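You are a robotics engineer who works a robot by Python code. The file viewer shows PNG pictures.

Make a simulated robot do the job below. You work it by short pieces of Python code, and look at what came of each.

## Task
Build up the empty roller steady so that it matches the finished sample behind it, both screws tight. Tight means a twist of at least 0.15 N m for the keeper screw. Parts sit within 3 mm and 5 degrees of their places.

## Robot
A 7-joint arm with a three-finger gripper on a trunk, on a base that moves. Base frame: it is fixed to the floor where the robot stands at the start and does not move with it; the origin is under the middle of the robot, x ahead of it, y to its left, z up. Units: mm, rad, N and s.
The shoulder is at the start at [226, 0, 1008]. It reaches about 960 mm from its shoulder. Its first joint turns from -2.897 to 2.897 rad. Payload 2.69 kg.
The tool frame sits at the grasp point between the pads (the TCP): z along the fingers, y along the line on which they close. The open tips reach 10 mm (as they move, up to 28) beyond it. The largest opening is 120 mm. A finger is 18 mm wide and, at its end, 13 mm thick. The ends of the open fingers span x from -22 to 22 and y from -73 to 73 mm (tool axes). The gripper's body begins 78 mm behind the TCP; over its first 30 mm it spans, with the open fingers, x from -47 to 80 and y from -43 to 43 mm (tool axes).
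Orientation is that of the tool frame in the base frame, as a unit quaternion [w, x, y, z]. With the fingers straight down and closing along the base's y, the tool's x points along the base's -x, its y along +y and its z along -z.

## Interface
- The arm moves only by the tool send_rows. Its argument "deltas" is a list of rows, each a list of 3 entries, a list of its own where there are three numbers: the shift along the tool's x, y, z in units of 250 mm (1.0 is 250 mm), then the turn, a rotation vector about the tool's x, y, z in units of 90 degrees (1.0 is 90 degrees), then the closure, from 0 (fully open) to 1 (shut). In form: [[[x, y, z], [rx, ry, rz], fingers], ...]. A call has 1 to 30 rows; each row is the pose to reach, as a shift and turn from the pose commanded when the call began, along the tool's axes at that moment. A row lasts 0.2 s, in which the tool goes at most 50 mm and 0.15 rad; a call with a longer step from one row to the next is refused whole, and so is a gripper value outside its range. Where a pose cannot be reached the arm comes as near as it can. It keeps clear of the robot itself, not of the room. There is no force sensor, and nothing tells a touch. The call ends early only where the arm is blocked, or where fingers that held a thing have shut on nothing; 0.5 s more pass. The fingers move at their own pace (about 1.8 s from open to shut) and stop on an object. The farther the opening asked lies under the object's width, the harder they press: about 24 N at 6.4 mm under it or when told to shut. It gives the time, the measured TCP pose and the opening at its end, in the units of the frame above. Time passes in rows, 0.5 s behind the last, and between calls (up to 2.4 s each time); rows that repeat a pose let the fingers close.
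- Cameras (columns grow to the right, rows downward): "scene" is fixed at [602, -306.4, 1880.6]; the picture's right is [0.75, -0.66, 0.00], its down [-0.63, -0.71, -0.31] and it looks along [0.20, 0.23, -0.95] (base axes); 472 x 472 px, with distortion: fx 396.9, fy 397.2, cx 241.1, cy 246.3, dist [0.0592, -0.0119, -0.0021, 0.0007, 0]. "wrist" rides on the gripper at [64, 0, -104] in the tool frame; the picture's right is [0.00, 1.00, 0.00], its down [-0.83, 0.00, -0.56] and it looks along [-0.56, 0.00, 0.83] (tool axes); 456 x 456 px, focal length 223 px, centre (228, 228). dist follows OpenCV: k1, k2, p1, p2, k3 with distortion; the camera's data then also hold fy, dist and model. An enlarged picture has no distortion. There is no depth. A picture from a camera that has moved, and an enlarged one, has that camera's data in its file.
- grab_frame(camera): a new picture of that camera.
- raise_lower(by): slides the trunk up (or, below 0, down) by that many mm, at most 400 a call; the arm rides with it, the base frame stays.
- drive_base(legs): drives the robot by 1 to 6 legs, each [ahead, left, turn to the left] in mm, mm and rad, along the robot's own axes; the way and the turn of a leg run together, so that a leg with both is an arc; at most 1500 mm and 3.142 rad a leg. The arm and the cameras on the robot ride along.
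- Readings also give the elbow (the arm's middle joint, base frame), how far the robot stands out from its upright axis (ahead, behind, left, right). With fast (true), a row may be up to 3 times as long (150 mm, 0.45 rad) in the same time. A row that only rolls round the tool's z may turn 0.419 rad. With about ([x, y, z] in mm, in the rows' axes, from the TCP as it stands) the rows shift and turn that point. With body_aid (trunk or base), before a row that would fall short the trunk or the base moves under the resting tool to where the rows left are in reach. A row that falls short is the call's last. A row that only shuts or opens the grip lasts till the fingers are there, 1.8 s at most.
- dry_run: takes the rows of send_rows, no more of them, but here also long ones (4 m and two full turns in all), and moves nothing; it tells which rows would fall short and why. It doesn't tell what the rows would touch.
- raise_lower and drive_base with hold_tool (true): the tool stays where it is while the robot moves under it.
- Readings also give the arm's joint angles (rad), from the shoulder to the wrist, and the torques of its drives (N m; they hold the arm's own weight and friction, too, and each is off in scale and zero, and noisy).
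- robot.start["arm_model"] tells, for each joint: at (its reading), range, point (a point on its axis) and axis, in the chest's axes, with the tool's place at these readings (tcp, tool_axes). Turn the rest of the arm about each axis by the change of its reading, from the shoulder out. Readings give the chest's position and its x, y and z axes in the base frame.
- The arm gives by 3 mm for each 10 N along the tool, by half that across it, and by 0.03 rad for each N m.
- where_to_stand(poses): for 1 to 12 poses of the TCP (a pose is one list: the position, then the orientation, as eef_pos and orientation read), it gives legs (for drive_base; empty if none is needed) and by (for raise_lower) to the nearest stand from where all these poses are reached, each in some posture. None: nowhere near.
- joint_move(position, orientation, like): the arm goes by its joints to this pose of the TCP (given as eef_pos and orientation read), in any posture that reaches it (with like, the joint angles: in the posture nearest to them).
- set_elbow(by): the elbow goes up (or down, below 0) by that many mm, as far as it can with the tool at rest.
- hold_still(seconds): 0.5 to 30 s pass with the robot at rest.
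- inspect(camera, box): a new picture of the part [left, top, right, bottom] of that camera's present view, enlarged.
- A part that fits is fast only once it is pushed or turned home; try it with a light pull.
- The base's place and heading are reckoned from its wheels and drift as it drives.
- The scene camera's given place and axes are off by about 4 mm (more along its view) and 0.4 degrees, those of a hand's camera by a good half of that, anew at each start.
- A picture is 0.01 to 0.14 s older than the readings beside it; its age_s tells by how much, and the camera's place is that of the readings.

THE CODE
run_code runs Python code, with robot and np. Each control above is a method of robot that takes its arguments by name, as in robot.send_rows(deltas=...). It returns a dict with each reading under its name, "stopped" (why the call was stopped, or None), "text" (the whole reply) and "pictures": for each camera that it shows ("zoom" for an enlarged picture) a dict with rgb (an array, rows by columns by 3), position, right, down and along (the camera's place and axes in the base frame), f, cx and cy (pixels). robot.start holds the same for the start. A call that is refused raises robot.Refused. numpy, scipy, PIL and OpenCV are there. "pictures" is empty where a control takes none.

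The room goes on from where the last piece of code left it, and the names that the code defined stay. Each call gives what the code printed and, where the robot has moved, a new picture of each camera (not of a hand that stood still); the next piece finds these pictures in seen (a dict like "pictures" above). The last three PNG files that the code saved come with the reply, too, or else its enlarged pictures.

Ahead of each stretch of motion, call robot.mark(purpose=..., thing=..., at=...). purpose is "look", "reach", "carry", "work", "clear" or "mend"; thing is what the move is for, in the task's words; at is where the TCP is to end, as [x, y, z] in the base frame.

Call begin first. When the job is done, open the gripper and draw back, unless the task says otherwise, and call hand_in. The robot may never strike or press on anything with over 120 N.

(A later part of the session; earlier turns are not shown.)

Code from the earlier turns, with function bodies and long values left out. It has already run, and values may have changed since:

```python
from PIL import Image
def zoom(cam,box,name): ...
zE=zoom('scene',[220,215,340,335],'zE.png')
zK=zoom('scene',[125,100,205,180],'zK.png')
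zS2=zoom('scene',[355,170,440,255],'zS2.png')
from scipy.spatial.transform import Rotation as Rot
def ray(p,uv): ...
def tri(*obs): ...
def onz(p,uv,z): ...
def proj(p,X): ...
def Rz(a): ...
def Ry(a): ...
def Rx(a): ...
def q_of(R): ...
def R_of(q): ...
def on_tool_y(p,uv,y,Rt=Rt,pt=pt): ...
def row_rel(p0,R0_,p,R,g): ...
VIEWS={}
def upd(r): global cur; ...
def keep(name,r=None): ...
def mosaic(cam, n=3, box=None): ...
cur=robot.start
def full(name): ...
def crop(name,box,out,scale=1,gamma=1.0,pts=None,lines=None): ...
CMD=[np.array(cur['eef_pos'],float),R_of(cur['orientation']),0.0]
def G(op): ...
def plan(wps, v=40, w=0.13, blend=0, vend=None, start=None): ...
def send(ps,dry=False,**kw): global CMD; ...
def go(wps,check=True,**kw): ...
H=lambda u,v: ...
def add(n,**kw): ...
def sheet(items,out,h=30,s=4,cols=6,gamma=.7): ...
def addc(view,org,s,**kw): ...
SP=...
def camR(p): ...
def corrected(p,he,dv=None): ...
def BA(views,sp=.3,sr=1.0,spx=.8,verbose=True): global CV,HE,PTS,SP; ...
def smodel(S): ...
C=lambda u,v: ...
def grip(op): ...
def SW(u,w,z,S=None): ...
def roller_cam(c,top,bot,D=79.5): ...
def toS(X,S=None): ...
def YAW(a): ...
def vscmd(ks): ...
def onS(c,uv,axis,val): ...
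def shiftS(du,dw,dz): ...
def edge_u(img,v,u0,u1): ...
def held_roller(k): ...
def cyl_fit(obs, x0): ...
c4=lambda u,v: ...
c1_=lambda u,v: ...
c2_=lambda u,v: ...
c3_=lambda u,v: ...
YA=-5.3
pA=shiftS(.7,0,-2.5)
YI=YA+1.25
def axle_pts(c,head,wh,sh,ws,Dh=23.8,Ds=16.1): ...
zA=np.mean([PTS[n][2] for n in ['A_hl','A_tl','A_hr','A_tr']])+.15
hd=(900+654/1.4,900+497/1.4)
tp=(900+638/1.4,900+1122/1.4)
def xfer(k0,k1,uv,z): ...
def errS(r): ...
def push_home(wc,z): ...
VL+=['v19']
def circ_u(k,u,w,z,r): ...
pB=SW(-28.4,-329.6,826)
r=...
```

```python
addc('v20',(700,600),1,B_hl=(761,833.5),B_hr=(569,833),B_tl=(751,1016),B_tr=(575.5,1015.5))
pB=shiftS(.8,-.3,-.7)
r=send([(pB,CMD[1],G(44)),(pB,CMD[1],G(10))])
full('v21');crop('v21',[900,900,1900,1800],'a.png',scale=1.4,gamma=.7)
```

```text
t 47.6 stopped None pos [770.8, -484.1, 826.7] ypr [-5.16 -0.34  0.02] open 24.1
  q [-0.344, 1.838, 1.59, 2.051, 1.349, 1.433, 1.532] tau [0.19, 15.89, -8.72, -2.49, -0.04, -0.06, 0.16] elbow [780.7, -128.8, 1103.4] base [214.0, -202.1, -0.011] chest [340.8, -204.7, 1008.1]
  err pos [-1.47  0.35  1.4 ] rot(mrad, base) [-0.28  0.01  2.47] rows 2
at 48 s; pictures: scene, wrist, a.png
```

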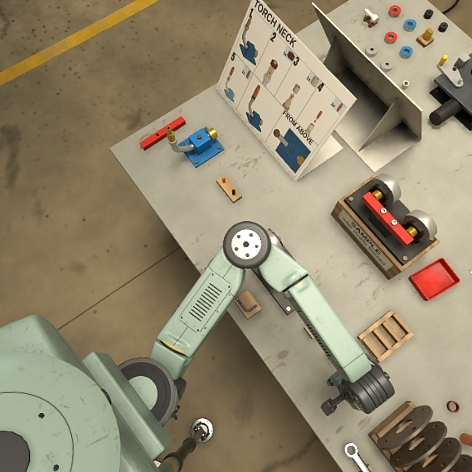

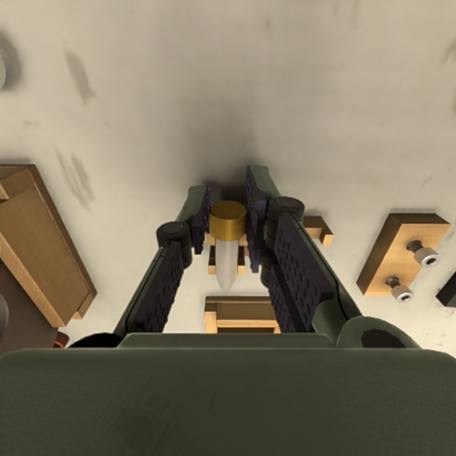

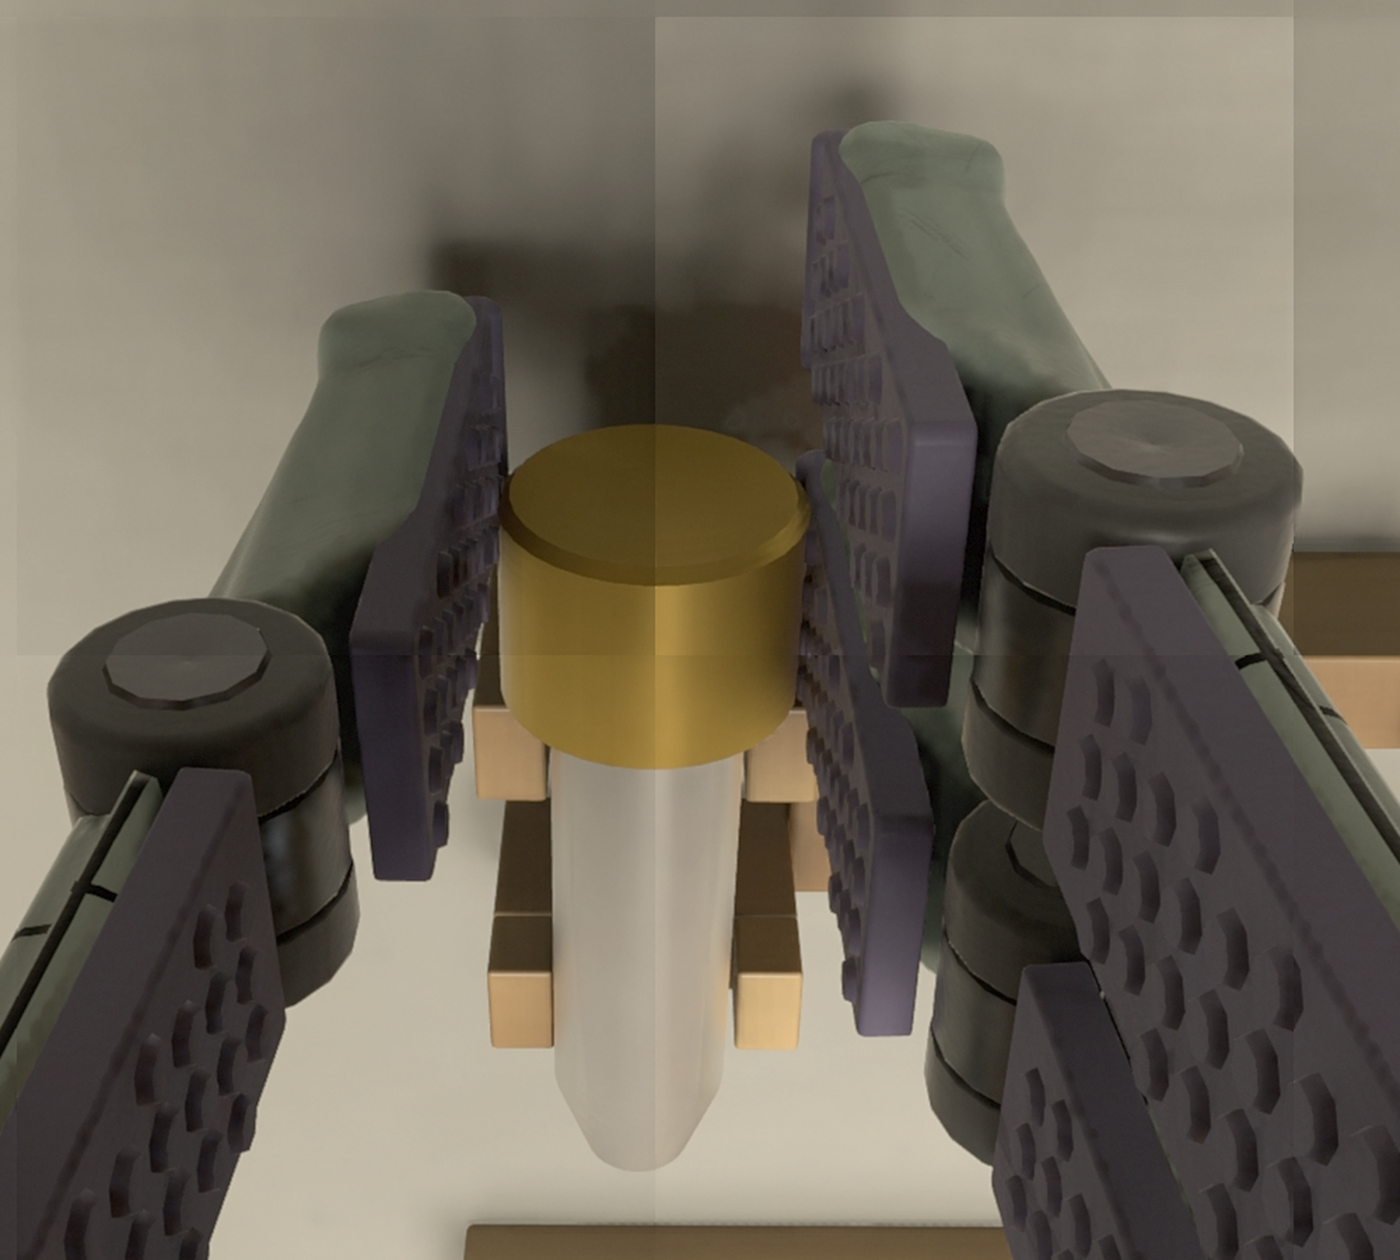

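```python
addc('v21',(900,900),1.4,B_tl=(768,1010.5),B_tr=(521,1009),B_hr=(510,753.5))
robot.mark(purpose='carry',thing='second axle',at=list(map(float,SW(-51,-62,866.8))))
r=go([(shiftS(0,0,25),YAW(YA),G(10),14),(SW(-42,-250,882),YAW(YA),G(10),35),(SW(-52,-85,880),YAW(YI),G(10)),(SW(-51,-62.2,866.8),YAW(YI),G(10),18)],v=40,blend=20)
full('v22');crop('v22',[0,0,2736,2280],'b.png',scale=.5,gamma=.6);crop('v22',[1000,1400,1750,2050],'a.png',scale=1.8,gamma=.5)
```

```text
t 50.4 stopped None pos [772.4, -216.6, 865.0] ypr [-4.13 -0.13 -0.34] open 23.5
  q [-1.187, 1.758, 1.354, 2.344, 1.286, 1.588, 2.026] tau [0.44, 14.19, -7.78, -2.66, 0.02, -0.01, 0.11] elbow [605.8, 106.4, 1081.0] base [214.0, -202.2, -0.011] chest [340.9, -204.7, 1008.0]
  err pos [-1.6  -0.86 -1.8 ] rot(mrad, base) [-6.06  4.21 -1.37] rows 12
at 50 s; pictures: scene, wrist, b.png, a.png
```

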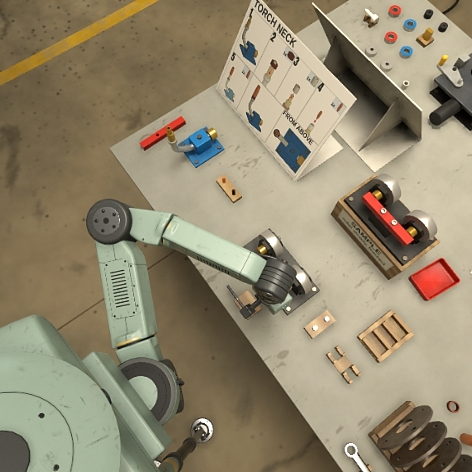

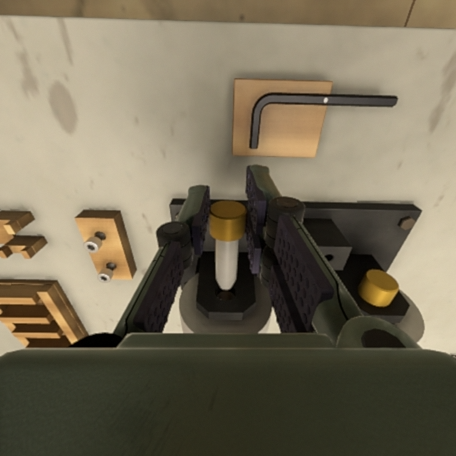

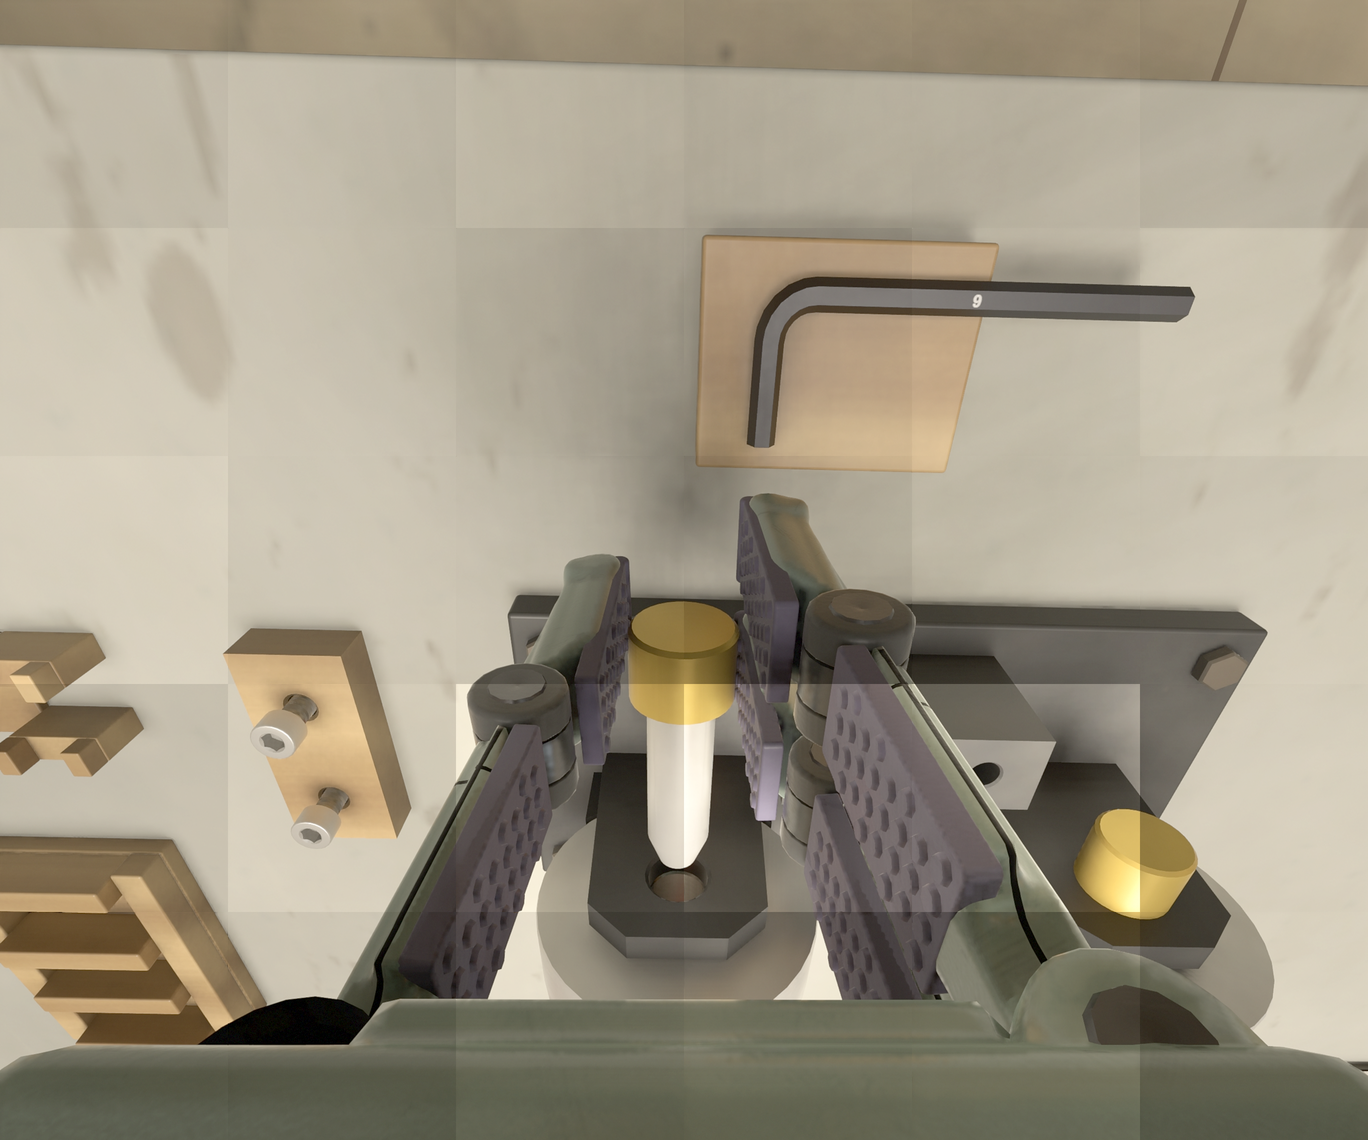

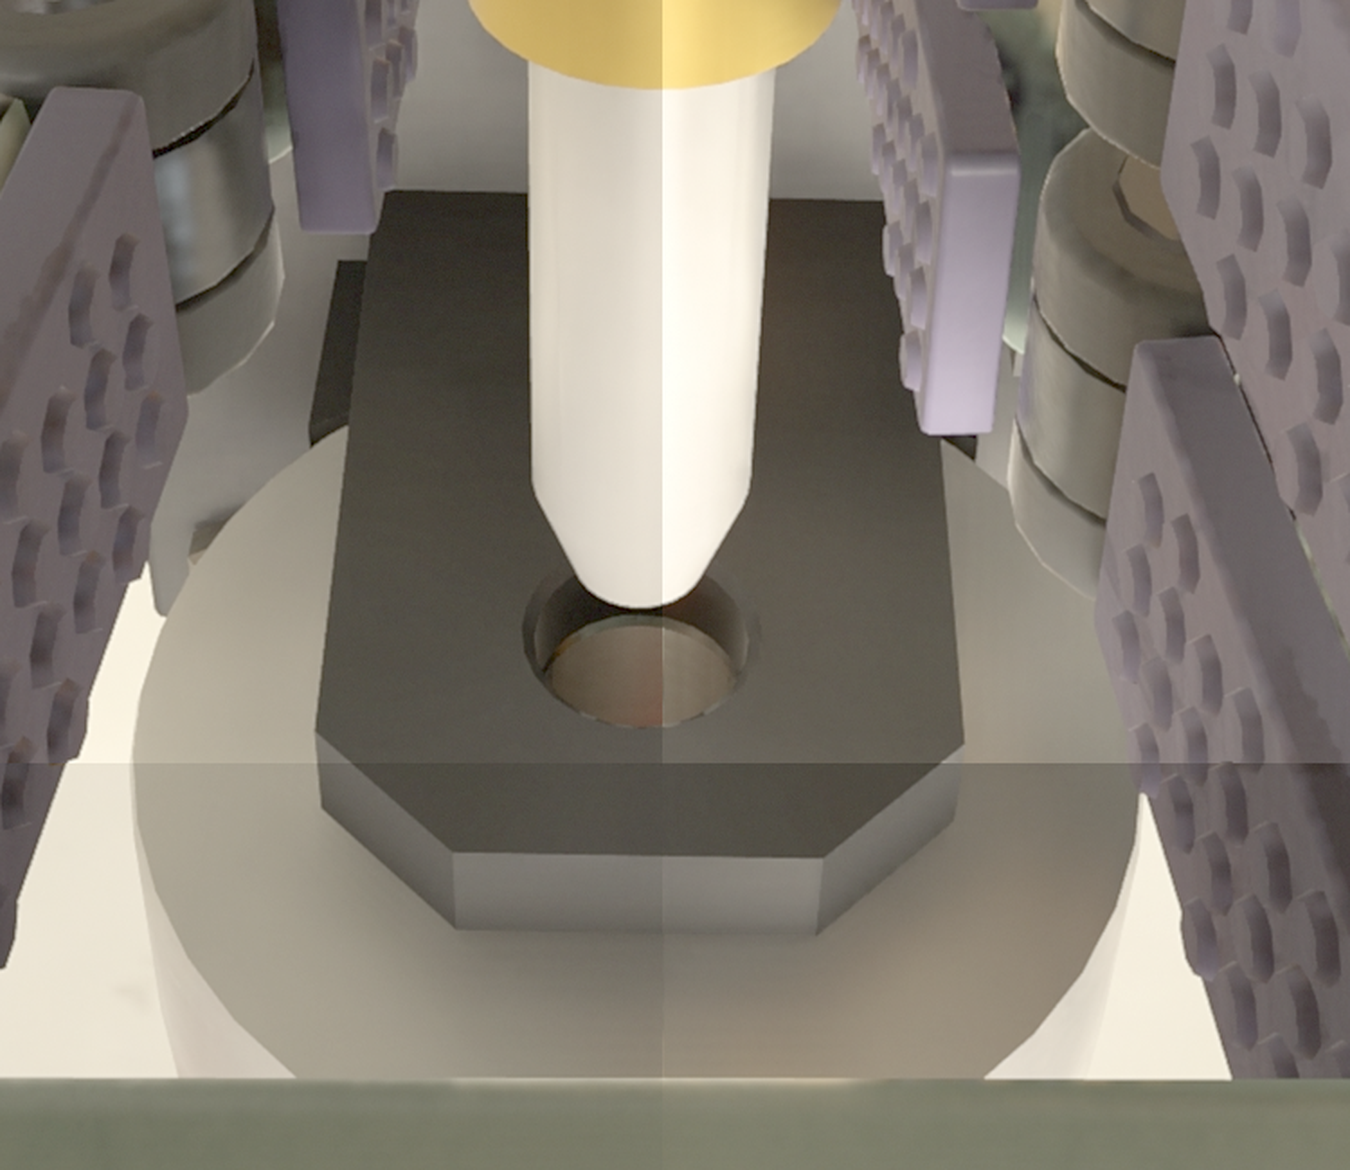

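```python
addc('v22',(1000,1400),1.8,R1os=(315,733),R1is=(965,742),R1ot=(452,852),R1it=(824,858),R2ot=(456,929),R2it=(817,935),R2os=(321,808),R1ob=(385,190))
add('blkNLt',v22=(1055,741));add('blkFLt',v22=(1029,809));add('blkNLb',v22=(995,657));add('boltNL',v22=(1224,669));add('keydot',v22=(977,301));add('L1os',v22=(1230,915));add('L1ot',v22=(1215,947));add('screw1',v22=(272,741));add('sbNR',v22=(225,653));add('sbFL',v22=(396,838))
VL+=['v20','v21','v22'];BA(VL,sp=.6,sr=2,verbose=False)
zB=np.mean([PTS[n][2] for n in ['B_hl','B_tl','B_hr','B_tr']])+.15
hd=(900+654/1.4,900+509/1.4);tp=(900+638/1.4,900+1132/1.4)
h_,t_=xfer('v21','v22',hd,zB),xfer('v21','v22',tp,zB);print(h_,t_,SP['zh'],SP['d'])
dz=SP['zh']-.5-t_[2];dw=-SP['d']-t_[1];print(dw,dz)
assert abs(dz)<2.5 and abs(dw)<1.5
trav=81.5-t_[0]
robot.mark(purpose='work',thing='second axle',at=list(map(float,shiftS(trav,dw,dz))))
r=go([(shiftS(3,dw,dz),CMD[1],G(10),5),(shiftS(31,dw,dz),CMD[1],G(10),7)])
print(errS(r))
if errS(r)[0]>-5:
    r=go([(shiftS(trav-31,0,0),CMD[1],G(10),7)]);print(errS(r))
full('v23');crop('v23',[700,900,2100,2000],'a.png',scale=1,gamma=.6)
```

```text
rms px 0.81 HE [ 0.15 -1.79 -1.37 -2.79 -0.57  0.19] sd [0.29 1.5  2.2  0.71 0.88 1.14]
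[-46.29 -62.16 844.83] [ 24.17 -62.14 844.33] 846.9467486611951 61.86452671526281
0.2782052684301135 2.1155145992839834
t 52.1 stopped None pos [804.9, -218.6, 866.4] ypr [-4.13 -0.34  0.01] open 23.5
  q [-1.126, 1.765, 1.377, 2.246, 1.304, 1.595, 2.059] tau [0.43, 14.66, -9.11, -2.14, -0.04, -0.71, 0.3] elbow [627.0, 97.6, 1079.7] base [213.9, -202.1, -0.011] chest [340.9, -204.5, 1008.0]
  err pos [ 0.01 -0.26 -2.52] rot(mrad, base) [-0.21  0.   -1.36] rows 7
[ 0.03 -0.26 -2.52]
t 53.6 stopped None pos [829.8, -220.8, 866.3] ypr [-4.24 -0.   -0.11] open 23.9
  q [-1.079, 1.761, 1.403, 2.161, 1.319, 1.6, 2.103] tau [0.78, 16.75, -11.75, -4.46, 0.9, -0.92, 0.28] elbow [641.1, 86.1, 1084.3] base [214.0, -202.2, -0.011] chest [341.1, -204.6, 1007.9]
  err pos [-1.31 -0.01 -2.62] rot(mrad, base) [-1.99  6.07 -3.36] rows 6
[-1.3  -0.13 -2.62]
at 54 s; pictures: scene, wrist, a.png
```

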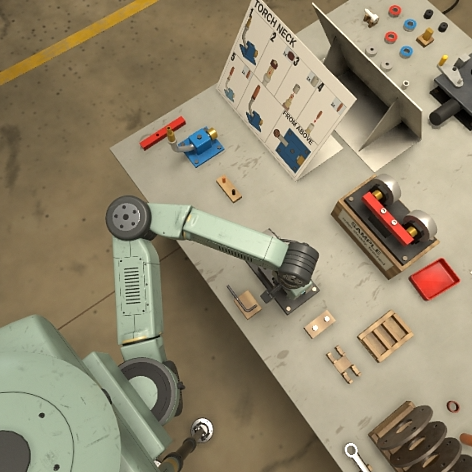

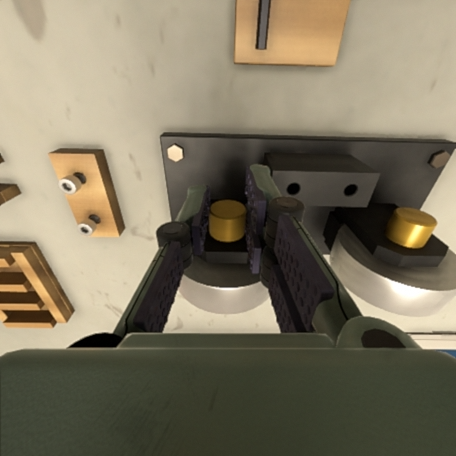

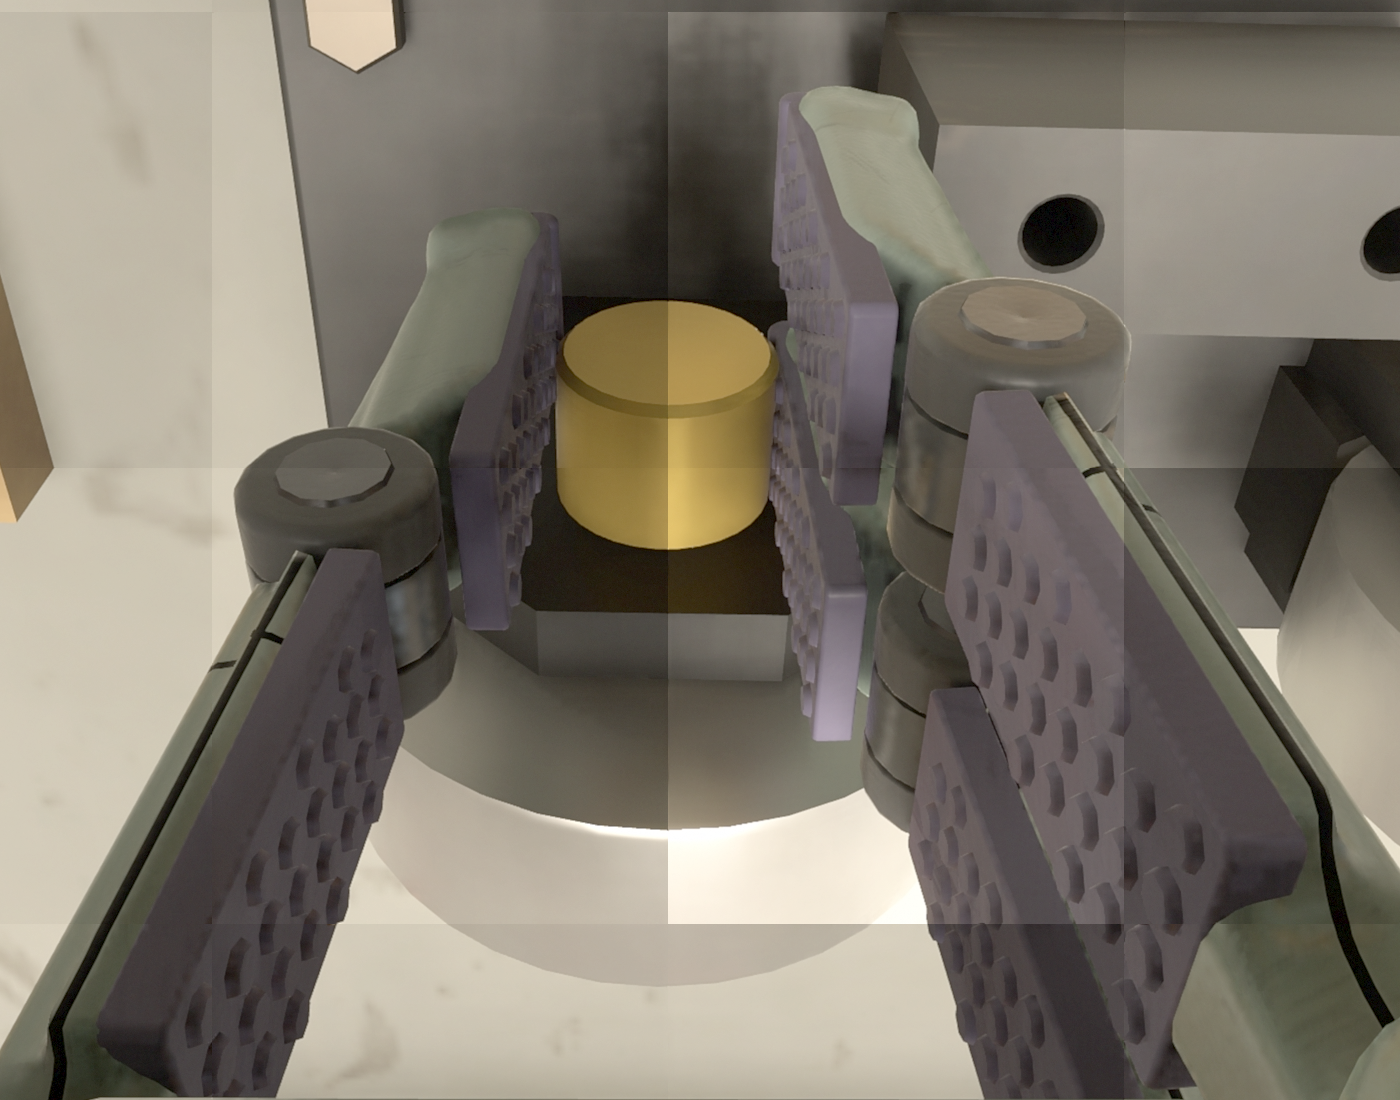

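```python
robot.mark(purpose='work',thing='second axle',at=list(map(float,SW(-10,-71,868))))
r=push_home(-62,868.3);print(errS(r))
full('v24');crop('v24',[900,800,2736,2000],'a.png',scale=.75,gamma=.6)
```

```text
t 57.0 stopped None pos [814.5, -230.5, 869.4] ypr [-5.39  0.11 -0.01] open 14.1
  q [-1.077, 1.766, 1.388, 2.204, 1.304, 1.602, 2.077] tau [1.23, 15.6, -9.86, -5.93, 2.58, -1.76, 0.28] elbow [639.1, 86.2, 1084.3] base [213.7, -202.1, -0.011] chest [340.2, -204.7, 1008.1]
  err pos [-4.55 -1.55  1.1 ] rot(mrad, base) [ 0.1   8.   -1.52] rows 15
[-4.39 -1.96  1.1 ]
at 57 s; pictures: scene, wrist, a.png
```

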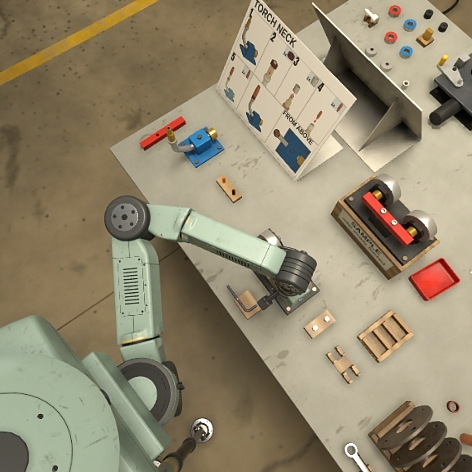

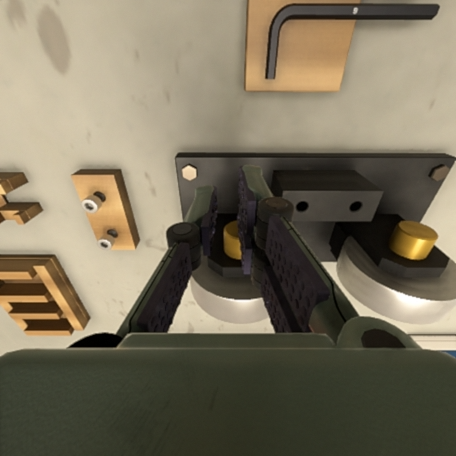

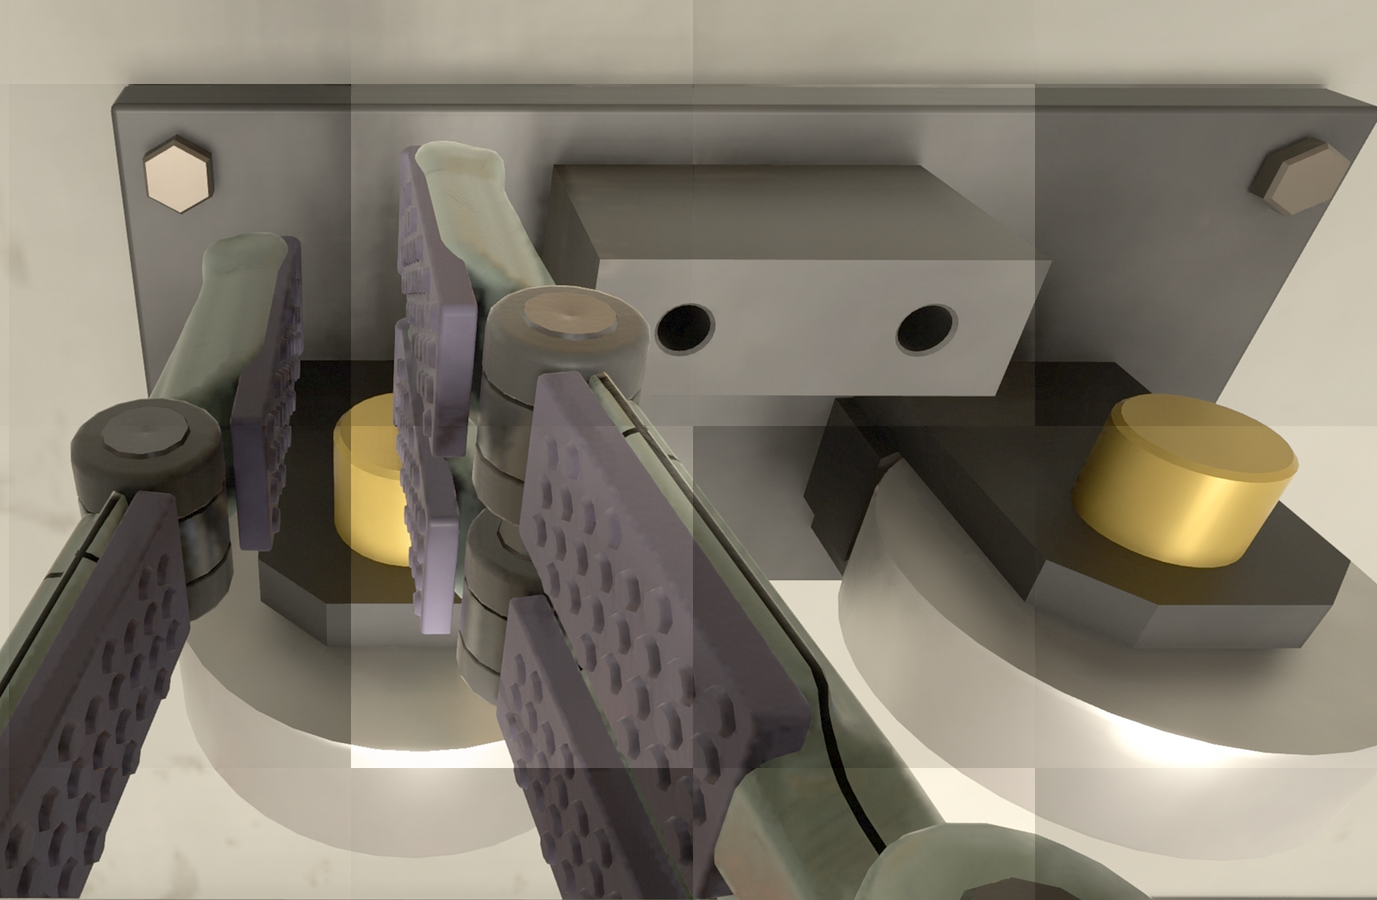

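```python
addc('v24',(900,800),.75,holeL=(926.5,330),holeR=(685,329.5),blkNRt=(599,259),blkNLt=(1051,261),blkFLt=(995,396),blkNRb=(554,165),blkNLb=(920,165),boltNR=(177,179),L1it=(1158,604),L1ot=(1333,604),L2it=(1135,647),L2ot=(1301,647),L1is=(1046,559),L2is=(1027,600),R1ot=(325,603),R2ot=(328,645),R1os=(259,558),L1ob=(1115,362))
VL+=['v24'];BA(VL,sp=.6,sr=2,verbose=False)
print({k:round(float(v),2) for k,v in SP.items()})
crop('v24',[1300,1250,2736,1700],'a.png',scale=1,gamma=.7,lines=[circ_u('v24',SP['u1']-o,s*SP['d'],SP['zh']-.3,11.95) for o in (0,17) for s in (1,-1)])
# scene camera offset from the steady's bolts and holes
for n,uv in dict(boltNL=(93,140),boltFL=(192,69),boltNR=(269.5,368.5),boltFR=(371.5,292),holeL=(177.5,208),holeR=(211.5,252)).items(): print(n,PTS[n]-onz(zE,uv,PTS[n][2]))
for z in (799,803): print('keeper',z,[onz(zK,uv,z) for uv in [(86,252),(332,94),(356,122),(108,282),(191,206)]])
print('keeper bottom',[onz(zK,uv,783) for uv in [(115,299),(359,141)]])
print('torch tip',[onz(zK,(258,165),z) for z in (880,900,920,940)])
crop('v2',[2300,1850,2736,2200],'b.png',scale=2.5)
Image.fromarray(zS2['rgb']).resize((1180,1180),Image.LANCZOS).save('c.png')
```

```text
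rms px 0.83 HE [ 0.21 -1.8  -1.35 -2.57 -0.79  0.05] sd [0.29 1.5  2.2  0.68 0.86 1.13]
{'x0': 830.59, 'y0': -158.73, 'yaw': -5.33, 'zp': 794.77, 'bu': 11.96, 'bw': 33.88, 'zb': 836.41, 's': 18.95, 'd': 61.87, 'u1': 29.95, 'u2': 38.94, 'u3': 65.44, 'u4': 74.49, 'cw': 23.92, 'zs': 856.37, 'tw': 13.0, 'zt': 866.32, 'zh': 846.85, 'un': -10.73, 'uf': 80.21, 'wb': 102.86, 'zbolt': 799.04, 'cwb': 25.85}
boltNL [-2.27  2.24 -0.  ]
boltFL [-2.53  1.18 -0.  ]
boltNR [-2.72  2.08 -0.  ]
boltFR [-2.89  2.21 -0.  ]
holeL [-2.4   1.65  0.  ]
holeR [-2.28  2.19  0.  ]
keeper 799 [array([822.5 , 418.15, 799.  ]), array([981.  , 408.47, 799.  ]), array([979.53, 386.13, 799.  ]), array([820.22, 396.04, 799.  ]), array([881.11, 403.63, 799.  ])]
keeper 803 [array([821.68, 415.47, 803.  ]), array([979.59, 405.82, 803.  ]), array([978.14, 383.57, 803.  ]), array([819.41, 393.44, 803.  ]), array([880.08, 401.01, 803.  ])]
keeper bottom [array([819.98, 395.73, 783.  ]), array([978.71, 385.9 , 783.  ])]
torch tip [array([899.36, 347.04, 880.  ]), array([893.41, 333.98, 900.  ]), array([887.47, 320.92, 920.  ]), array([881.53, 307.86, 940.  ])]
at 57 s; pictures: a.png, b.png, c.png
```

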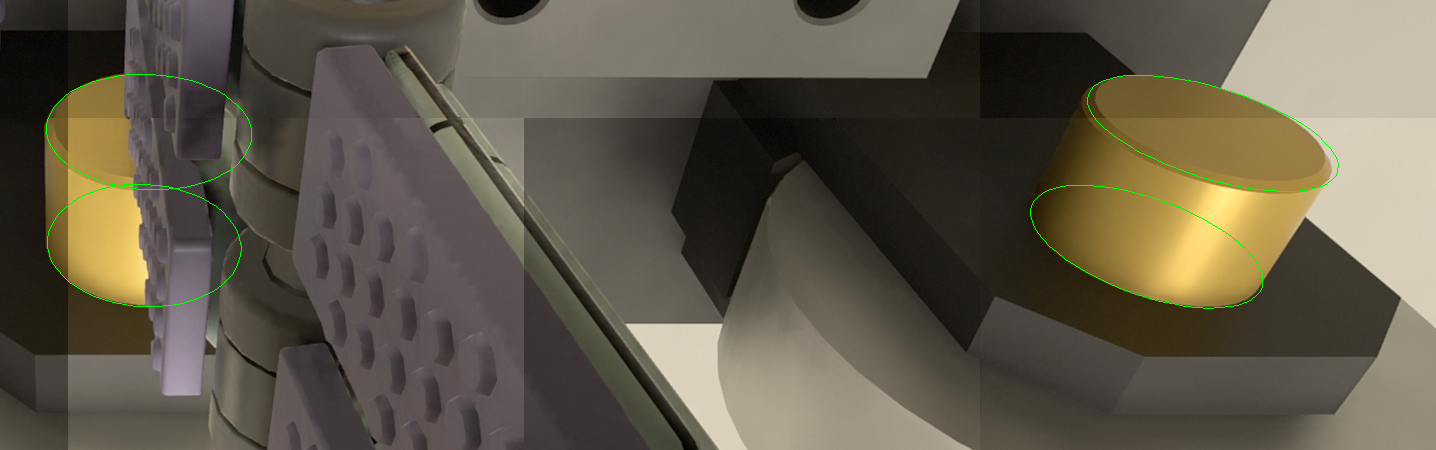

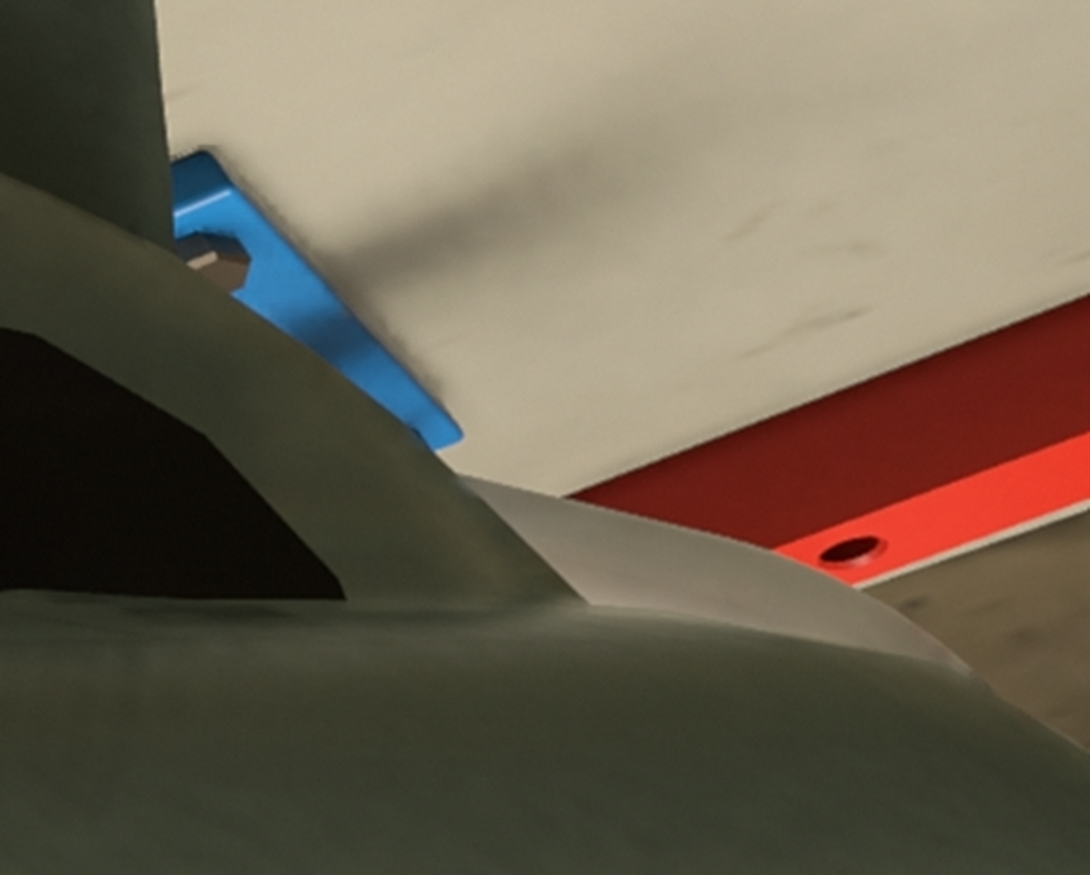

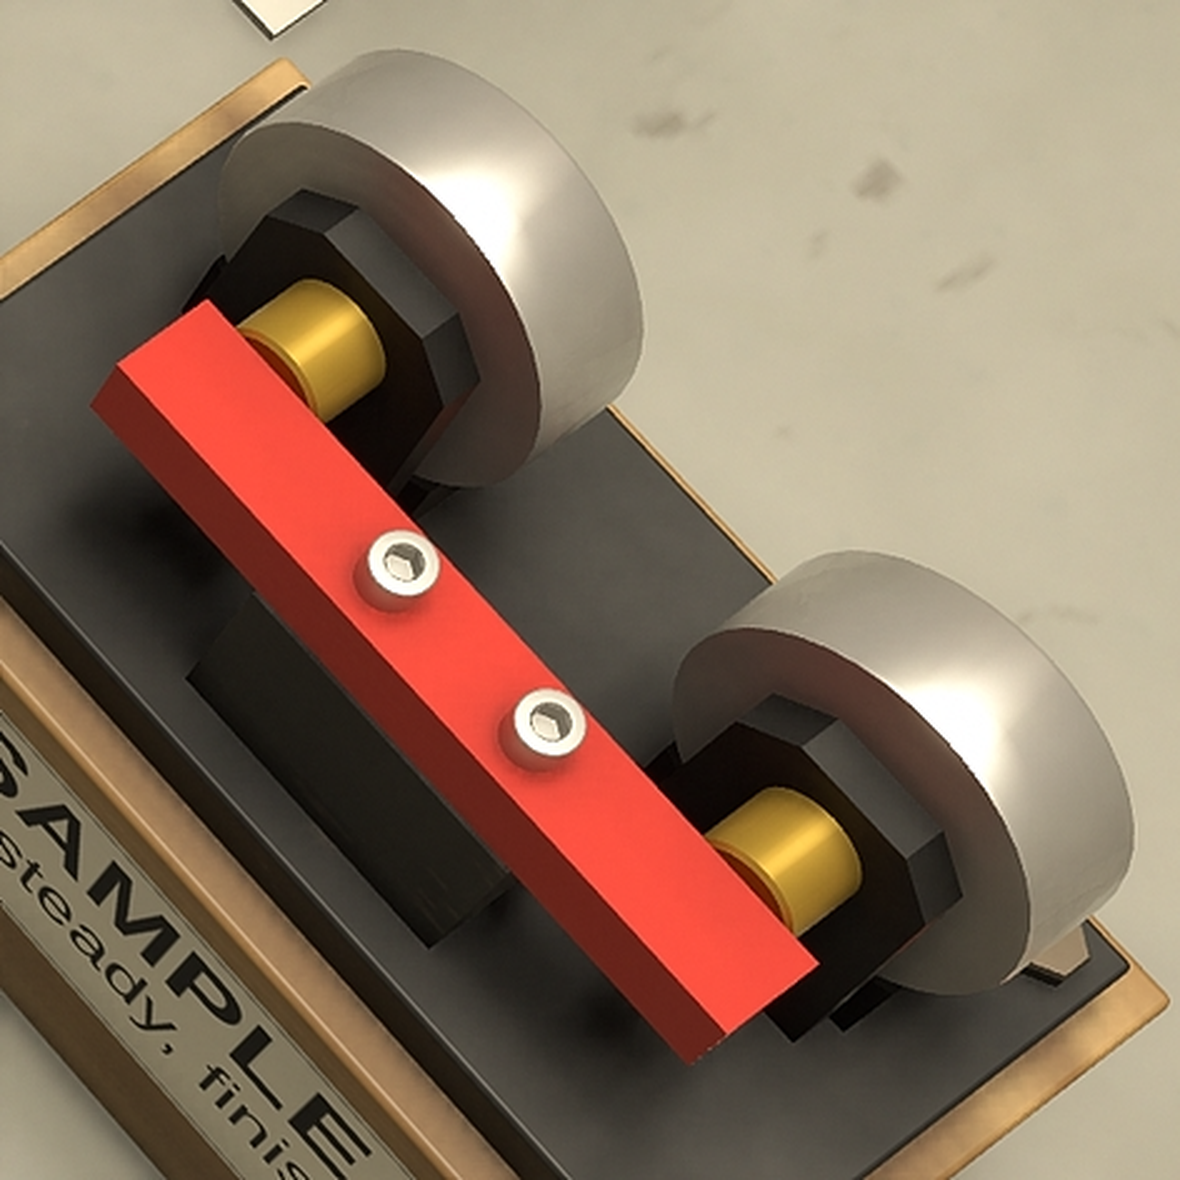

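```python
robot.mark(purpose='reach',thing='keeper',at=[898,404,815])
r=go([(SW(-26,-71,871),YAW(YA),G(14),18),([770,-170,925],YAW(45),G(40))],blend=15,w=.145)
b0=np.array(cur['robot x, y, heading']);p0=np.array(cur['eef_pos'])
r=upd(robot.drive_base(legs=[[-15,245,0]]))
b1=np.array(cur['robot x, y, heading'])
dR=Rz(np.degrees(b1[2]-b0[2]))
CMD=[np.r_[b1[:2],0]+dR@(CMD[0]-np.r_[b0[:2],0]),dR@CMD[1],CMD[2]]
print(CMD[0],np.array(cur['eef_pos'])-CMD[0],1000*Rot.from_matrix(R_of(r['orientation'])@CMD[1].T).as_rotvec())
full('v25');crop('v25',[0,0,2736,2280],'b.png',scale=.5,gamma=.7)
```

```text
t 59.4 stopped None pos [768.6, -170.8, 923.4] ypr [44.92 -0.23 -0.34] open 41.0
  q [-1.361, 1.909, 1.243, 2.29, 1.11, 1.578, 1.36] tau [0.49, 12.21, -6.97, -4.26, -0.04, -0.06, 0.19] elbow [543.0, 113.0, 1140.4] base [213.9, -202.1, -0.011] chest [339.6, -204.4, 1008.8]
  err pos [-1.4 -0.8 -1.6] rot(mrad, base) [-1.4  -1.08 -1.36] rows 9
t 62.0 stopped None pos [756.1, 69.9, 922.9] ypr [44.56 -0.27 -0.24] open 41.0
  q [-1.361, 1.908, 1.243, 2.29, 1.11, 1.578, 1.361] tau [0.48, 13.21, -6.9, -3.99, -0.1, 0.01, 0.15] elbow [536.4, 355.2, 1138.6] base [200.3, 38.2, -0.018] chest [326.4, 37.7, 1009.2]
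[756.61  66.41 925.  ] [-0.51  3.49 -2.1 ] [ 0.47 -0.31 -0.67]
at 62 s; pictures: scene, wrist, b.png
```

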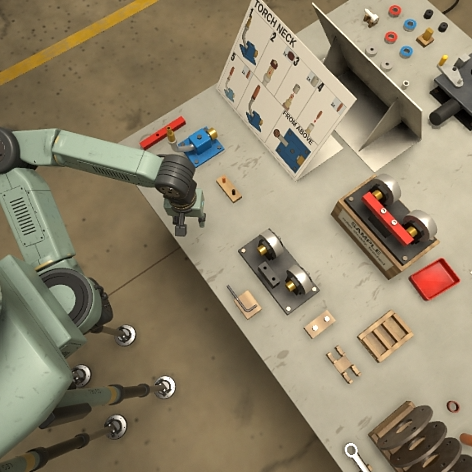

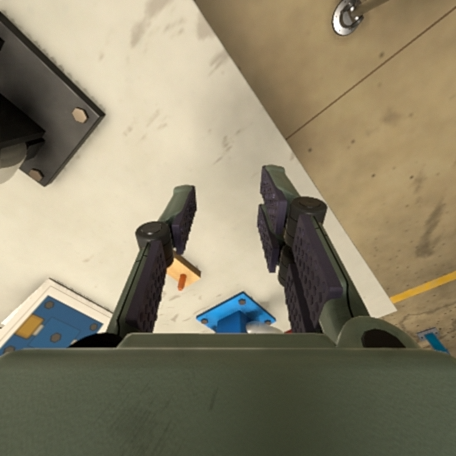

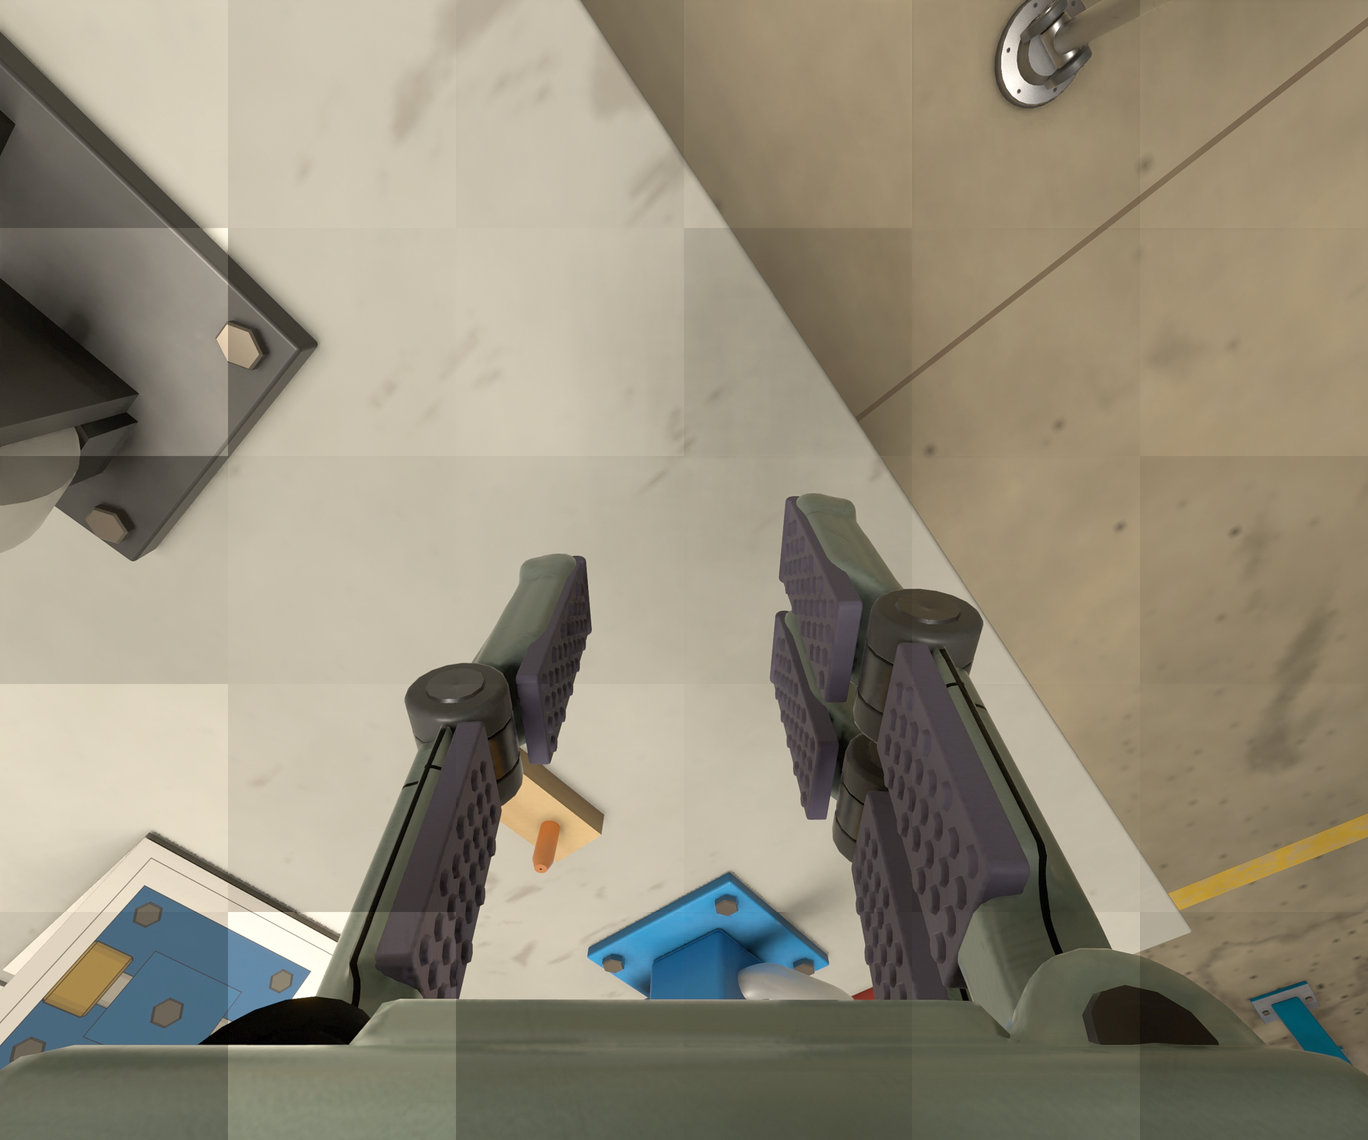

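```python
c=corrected(VIEWS['v25'],HE)
for n,uv in dict(boltNL=(238,346),boltFL=(106,525),L1ob=(138,394)).items(): print(n,onz(c,H(*uv),PTS[n][2])-PTS[n])
CMD[0]=CMD[0]+np.array([0,3.,0])
print(CMD[1].T@(c['position']-CMD[0]))
YK=176.4
r=go([([780,300,935],YAW(110),G(46)),([830,400,925],YAW(150),G(48)),([897,404,875],YAW(YK),G(48))],blend=50,w=.145,v=45)
full('v26');crop('v26',[0,0,2736,2280],'b.png',scale=.5,gamma=.7)
```

```text
boltNL [-0.45 -1.09  0.  ]
boltFL [-0.65 -1.16  0.  ]
L1ob [-0.15 -0.95  0.  ]
[  66.73   -0.55 -104.8 ]
t 66.6 stopped None pos [897.1, 402.9, 873.0] ypr [176.45   0.45  -0.13] open 47.0
  q [-1.363, 1.88, 1.693, 1.36, 1.244, 1.515, 0.08] tau [0.36, 21.65, -8.51, -3.11, -0.11, -0.01, 0.16] elbow [534.7, 363.0, 1115.2] base [200.2, 38.4, -0.018] chest [326.2, 38.1, 1009.4]
  err pos [ 0.1 -1.1 -2. ] rot(mrad, base) [ 1.74 -2.05  0.86] rows 18
at 67 s; pictures: scene, wrist, b.png
```

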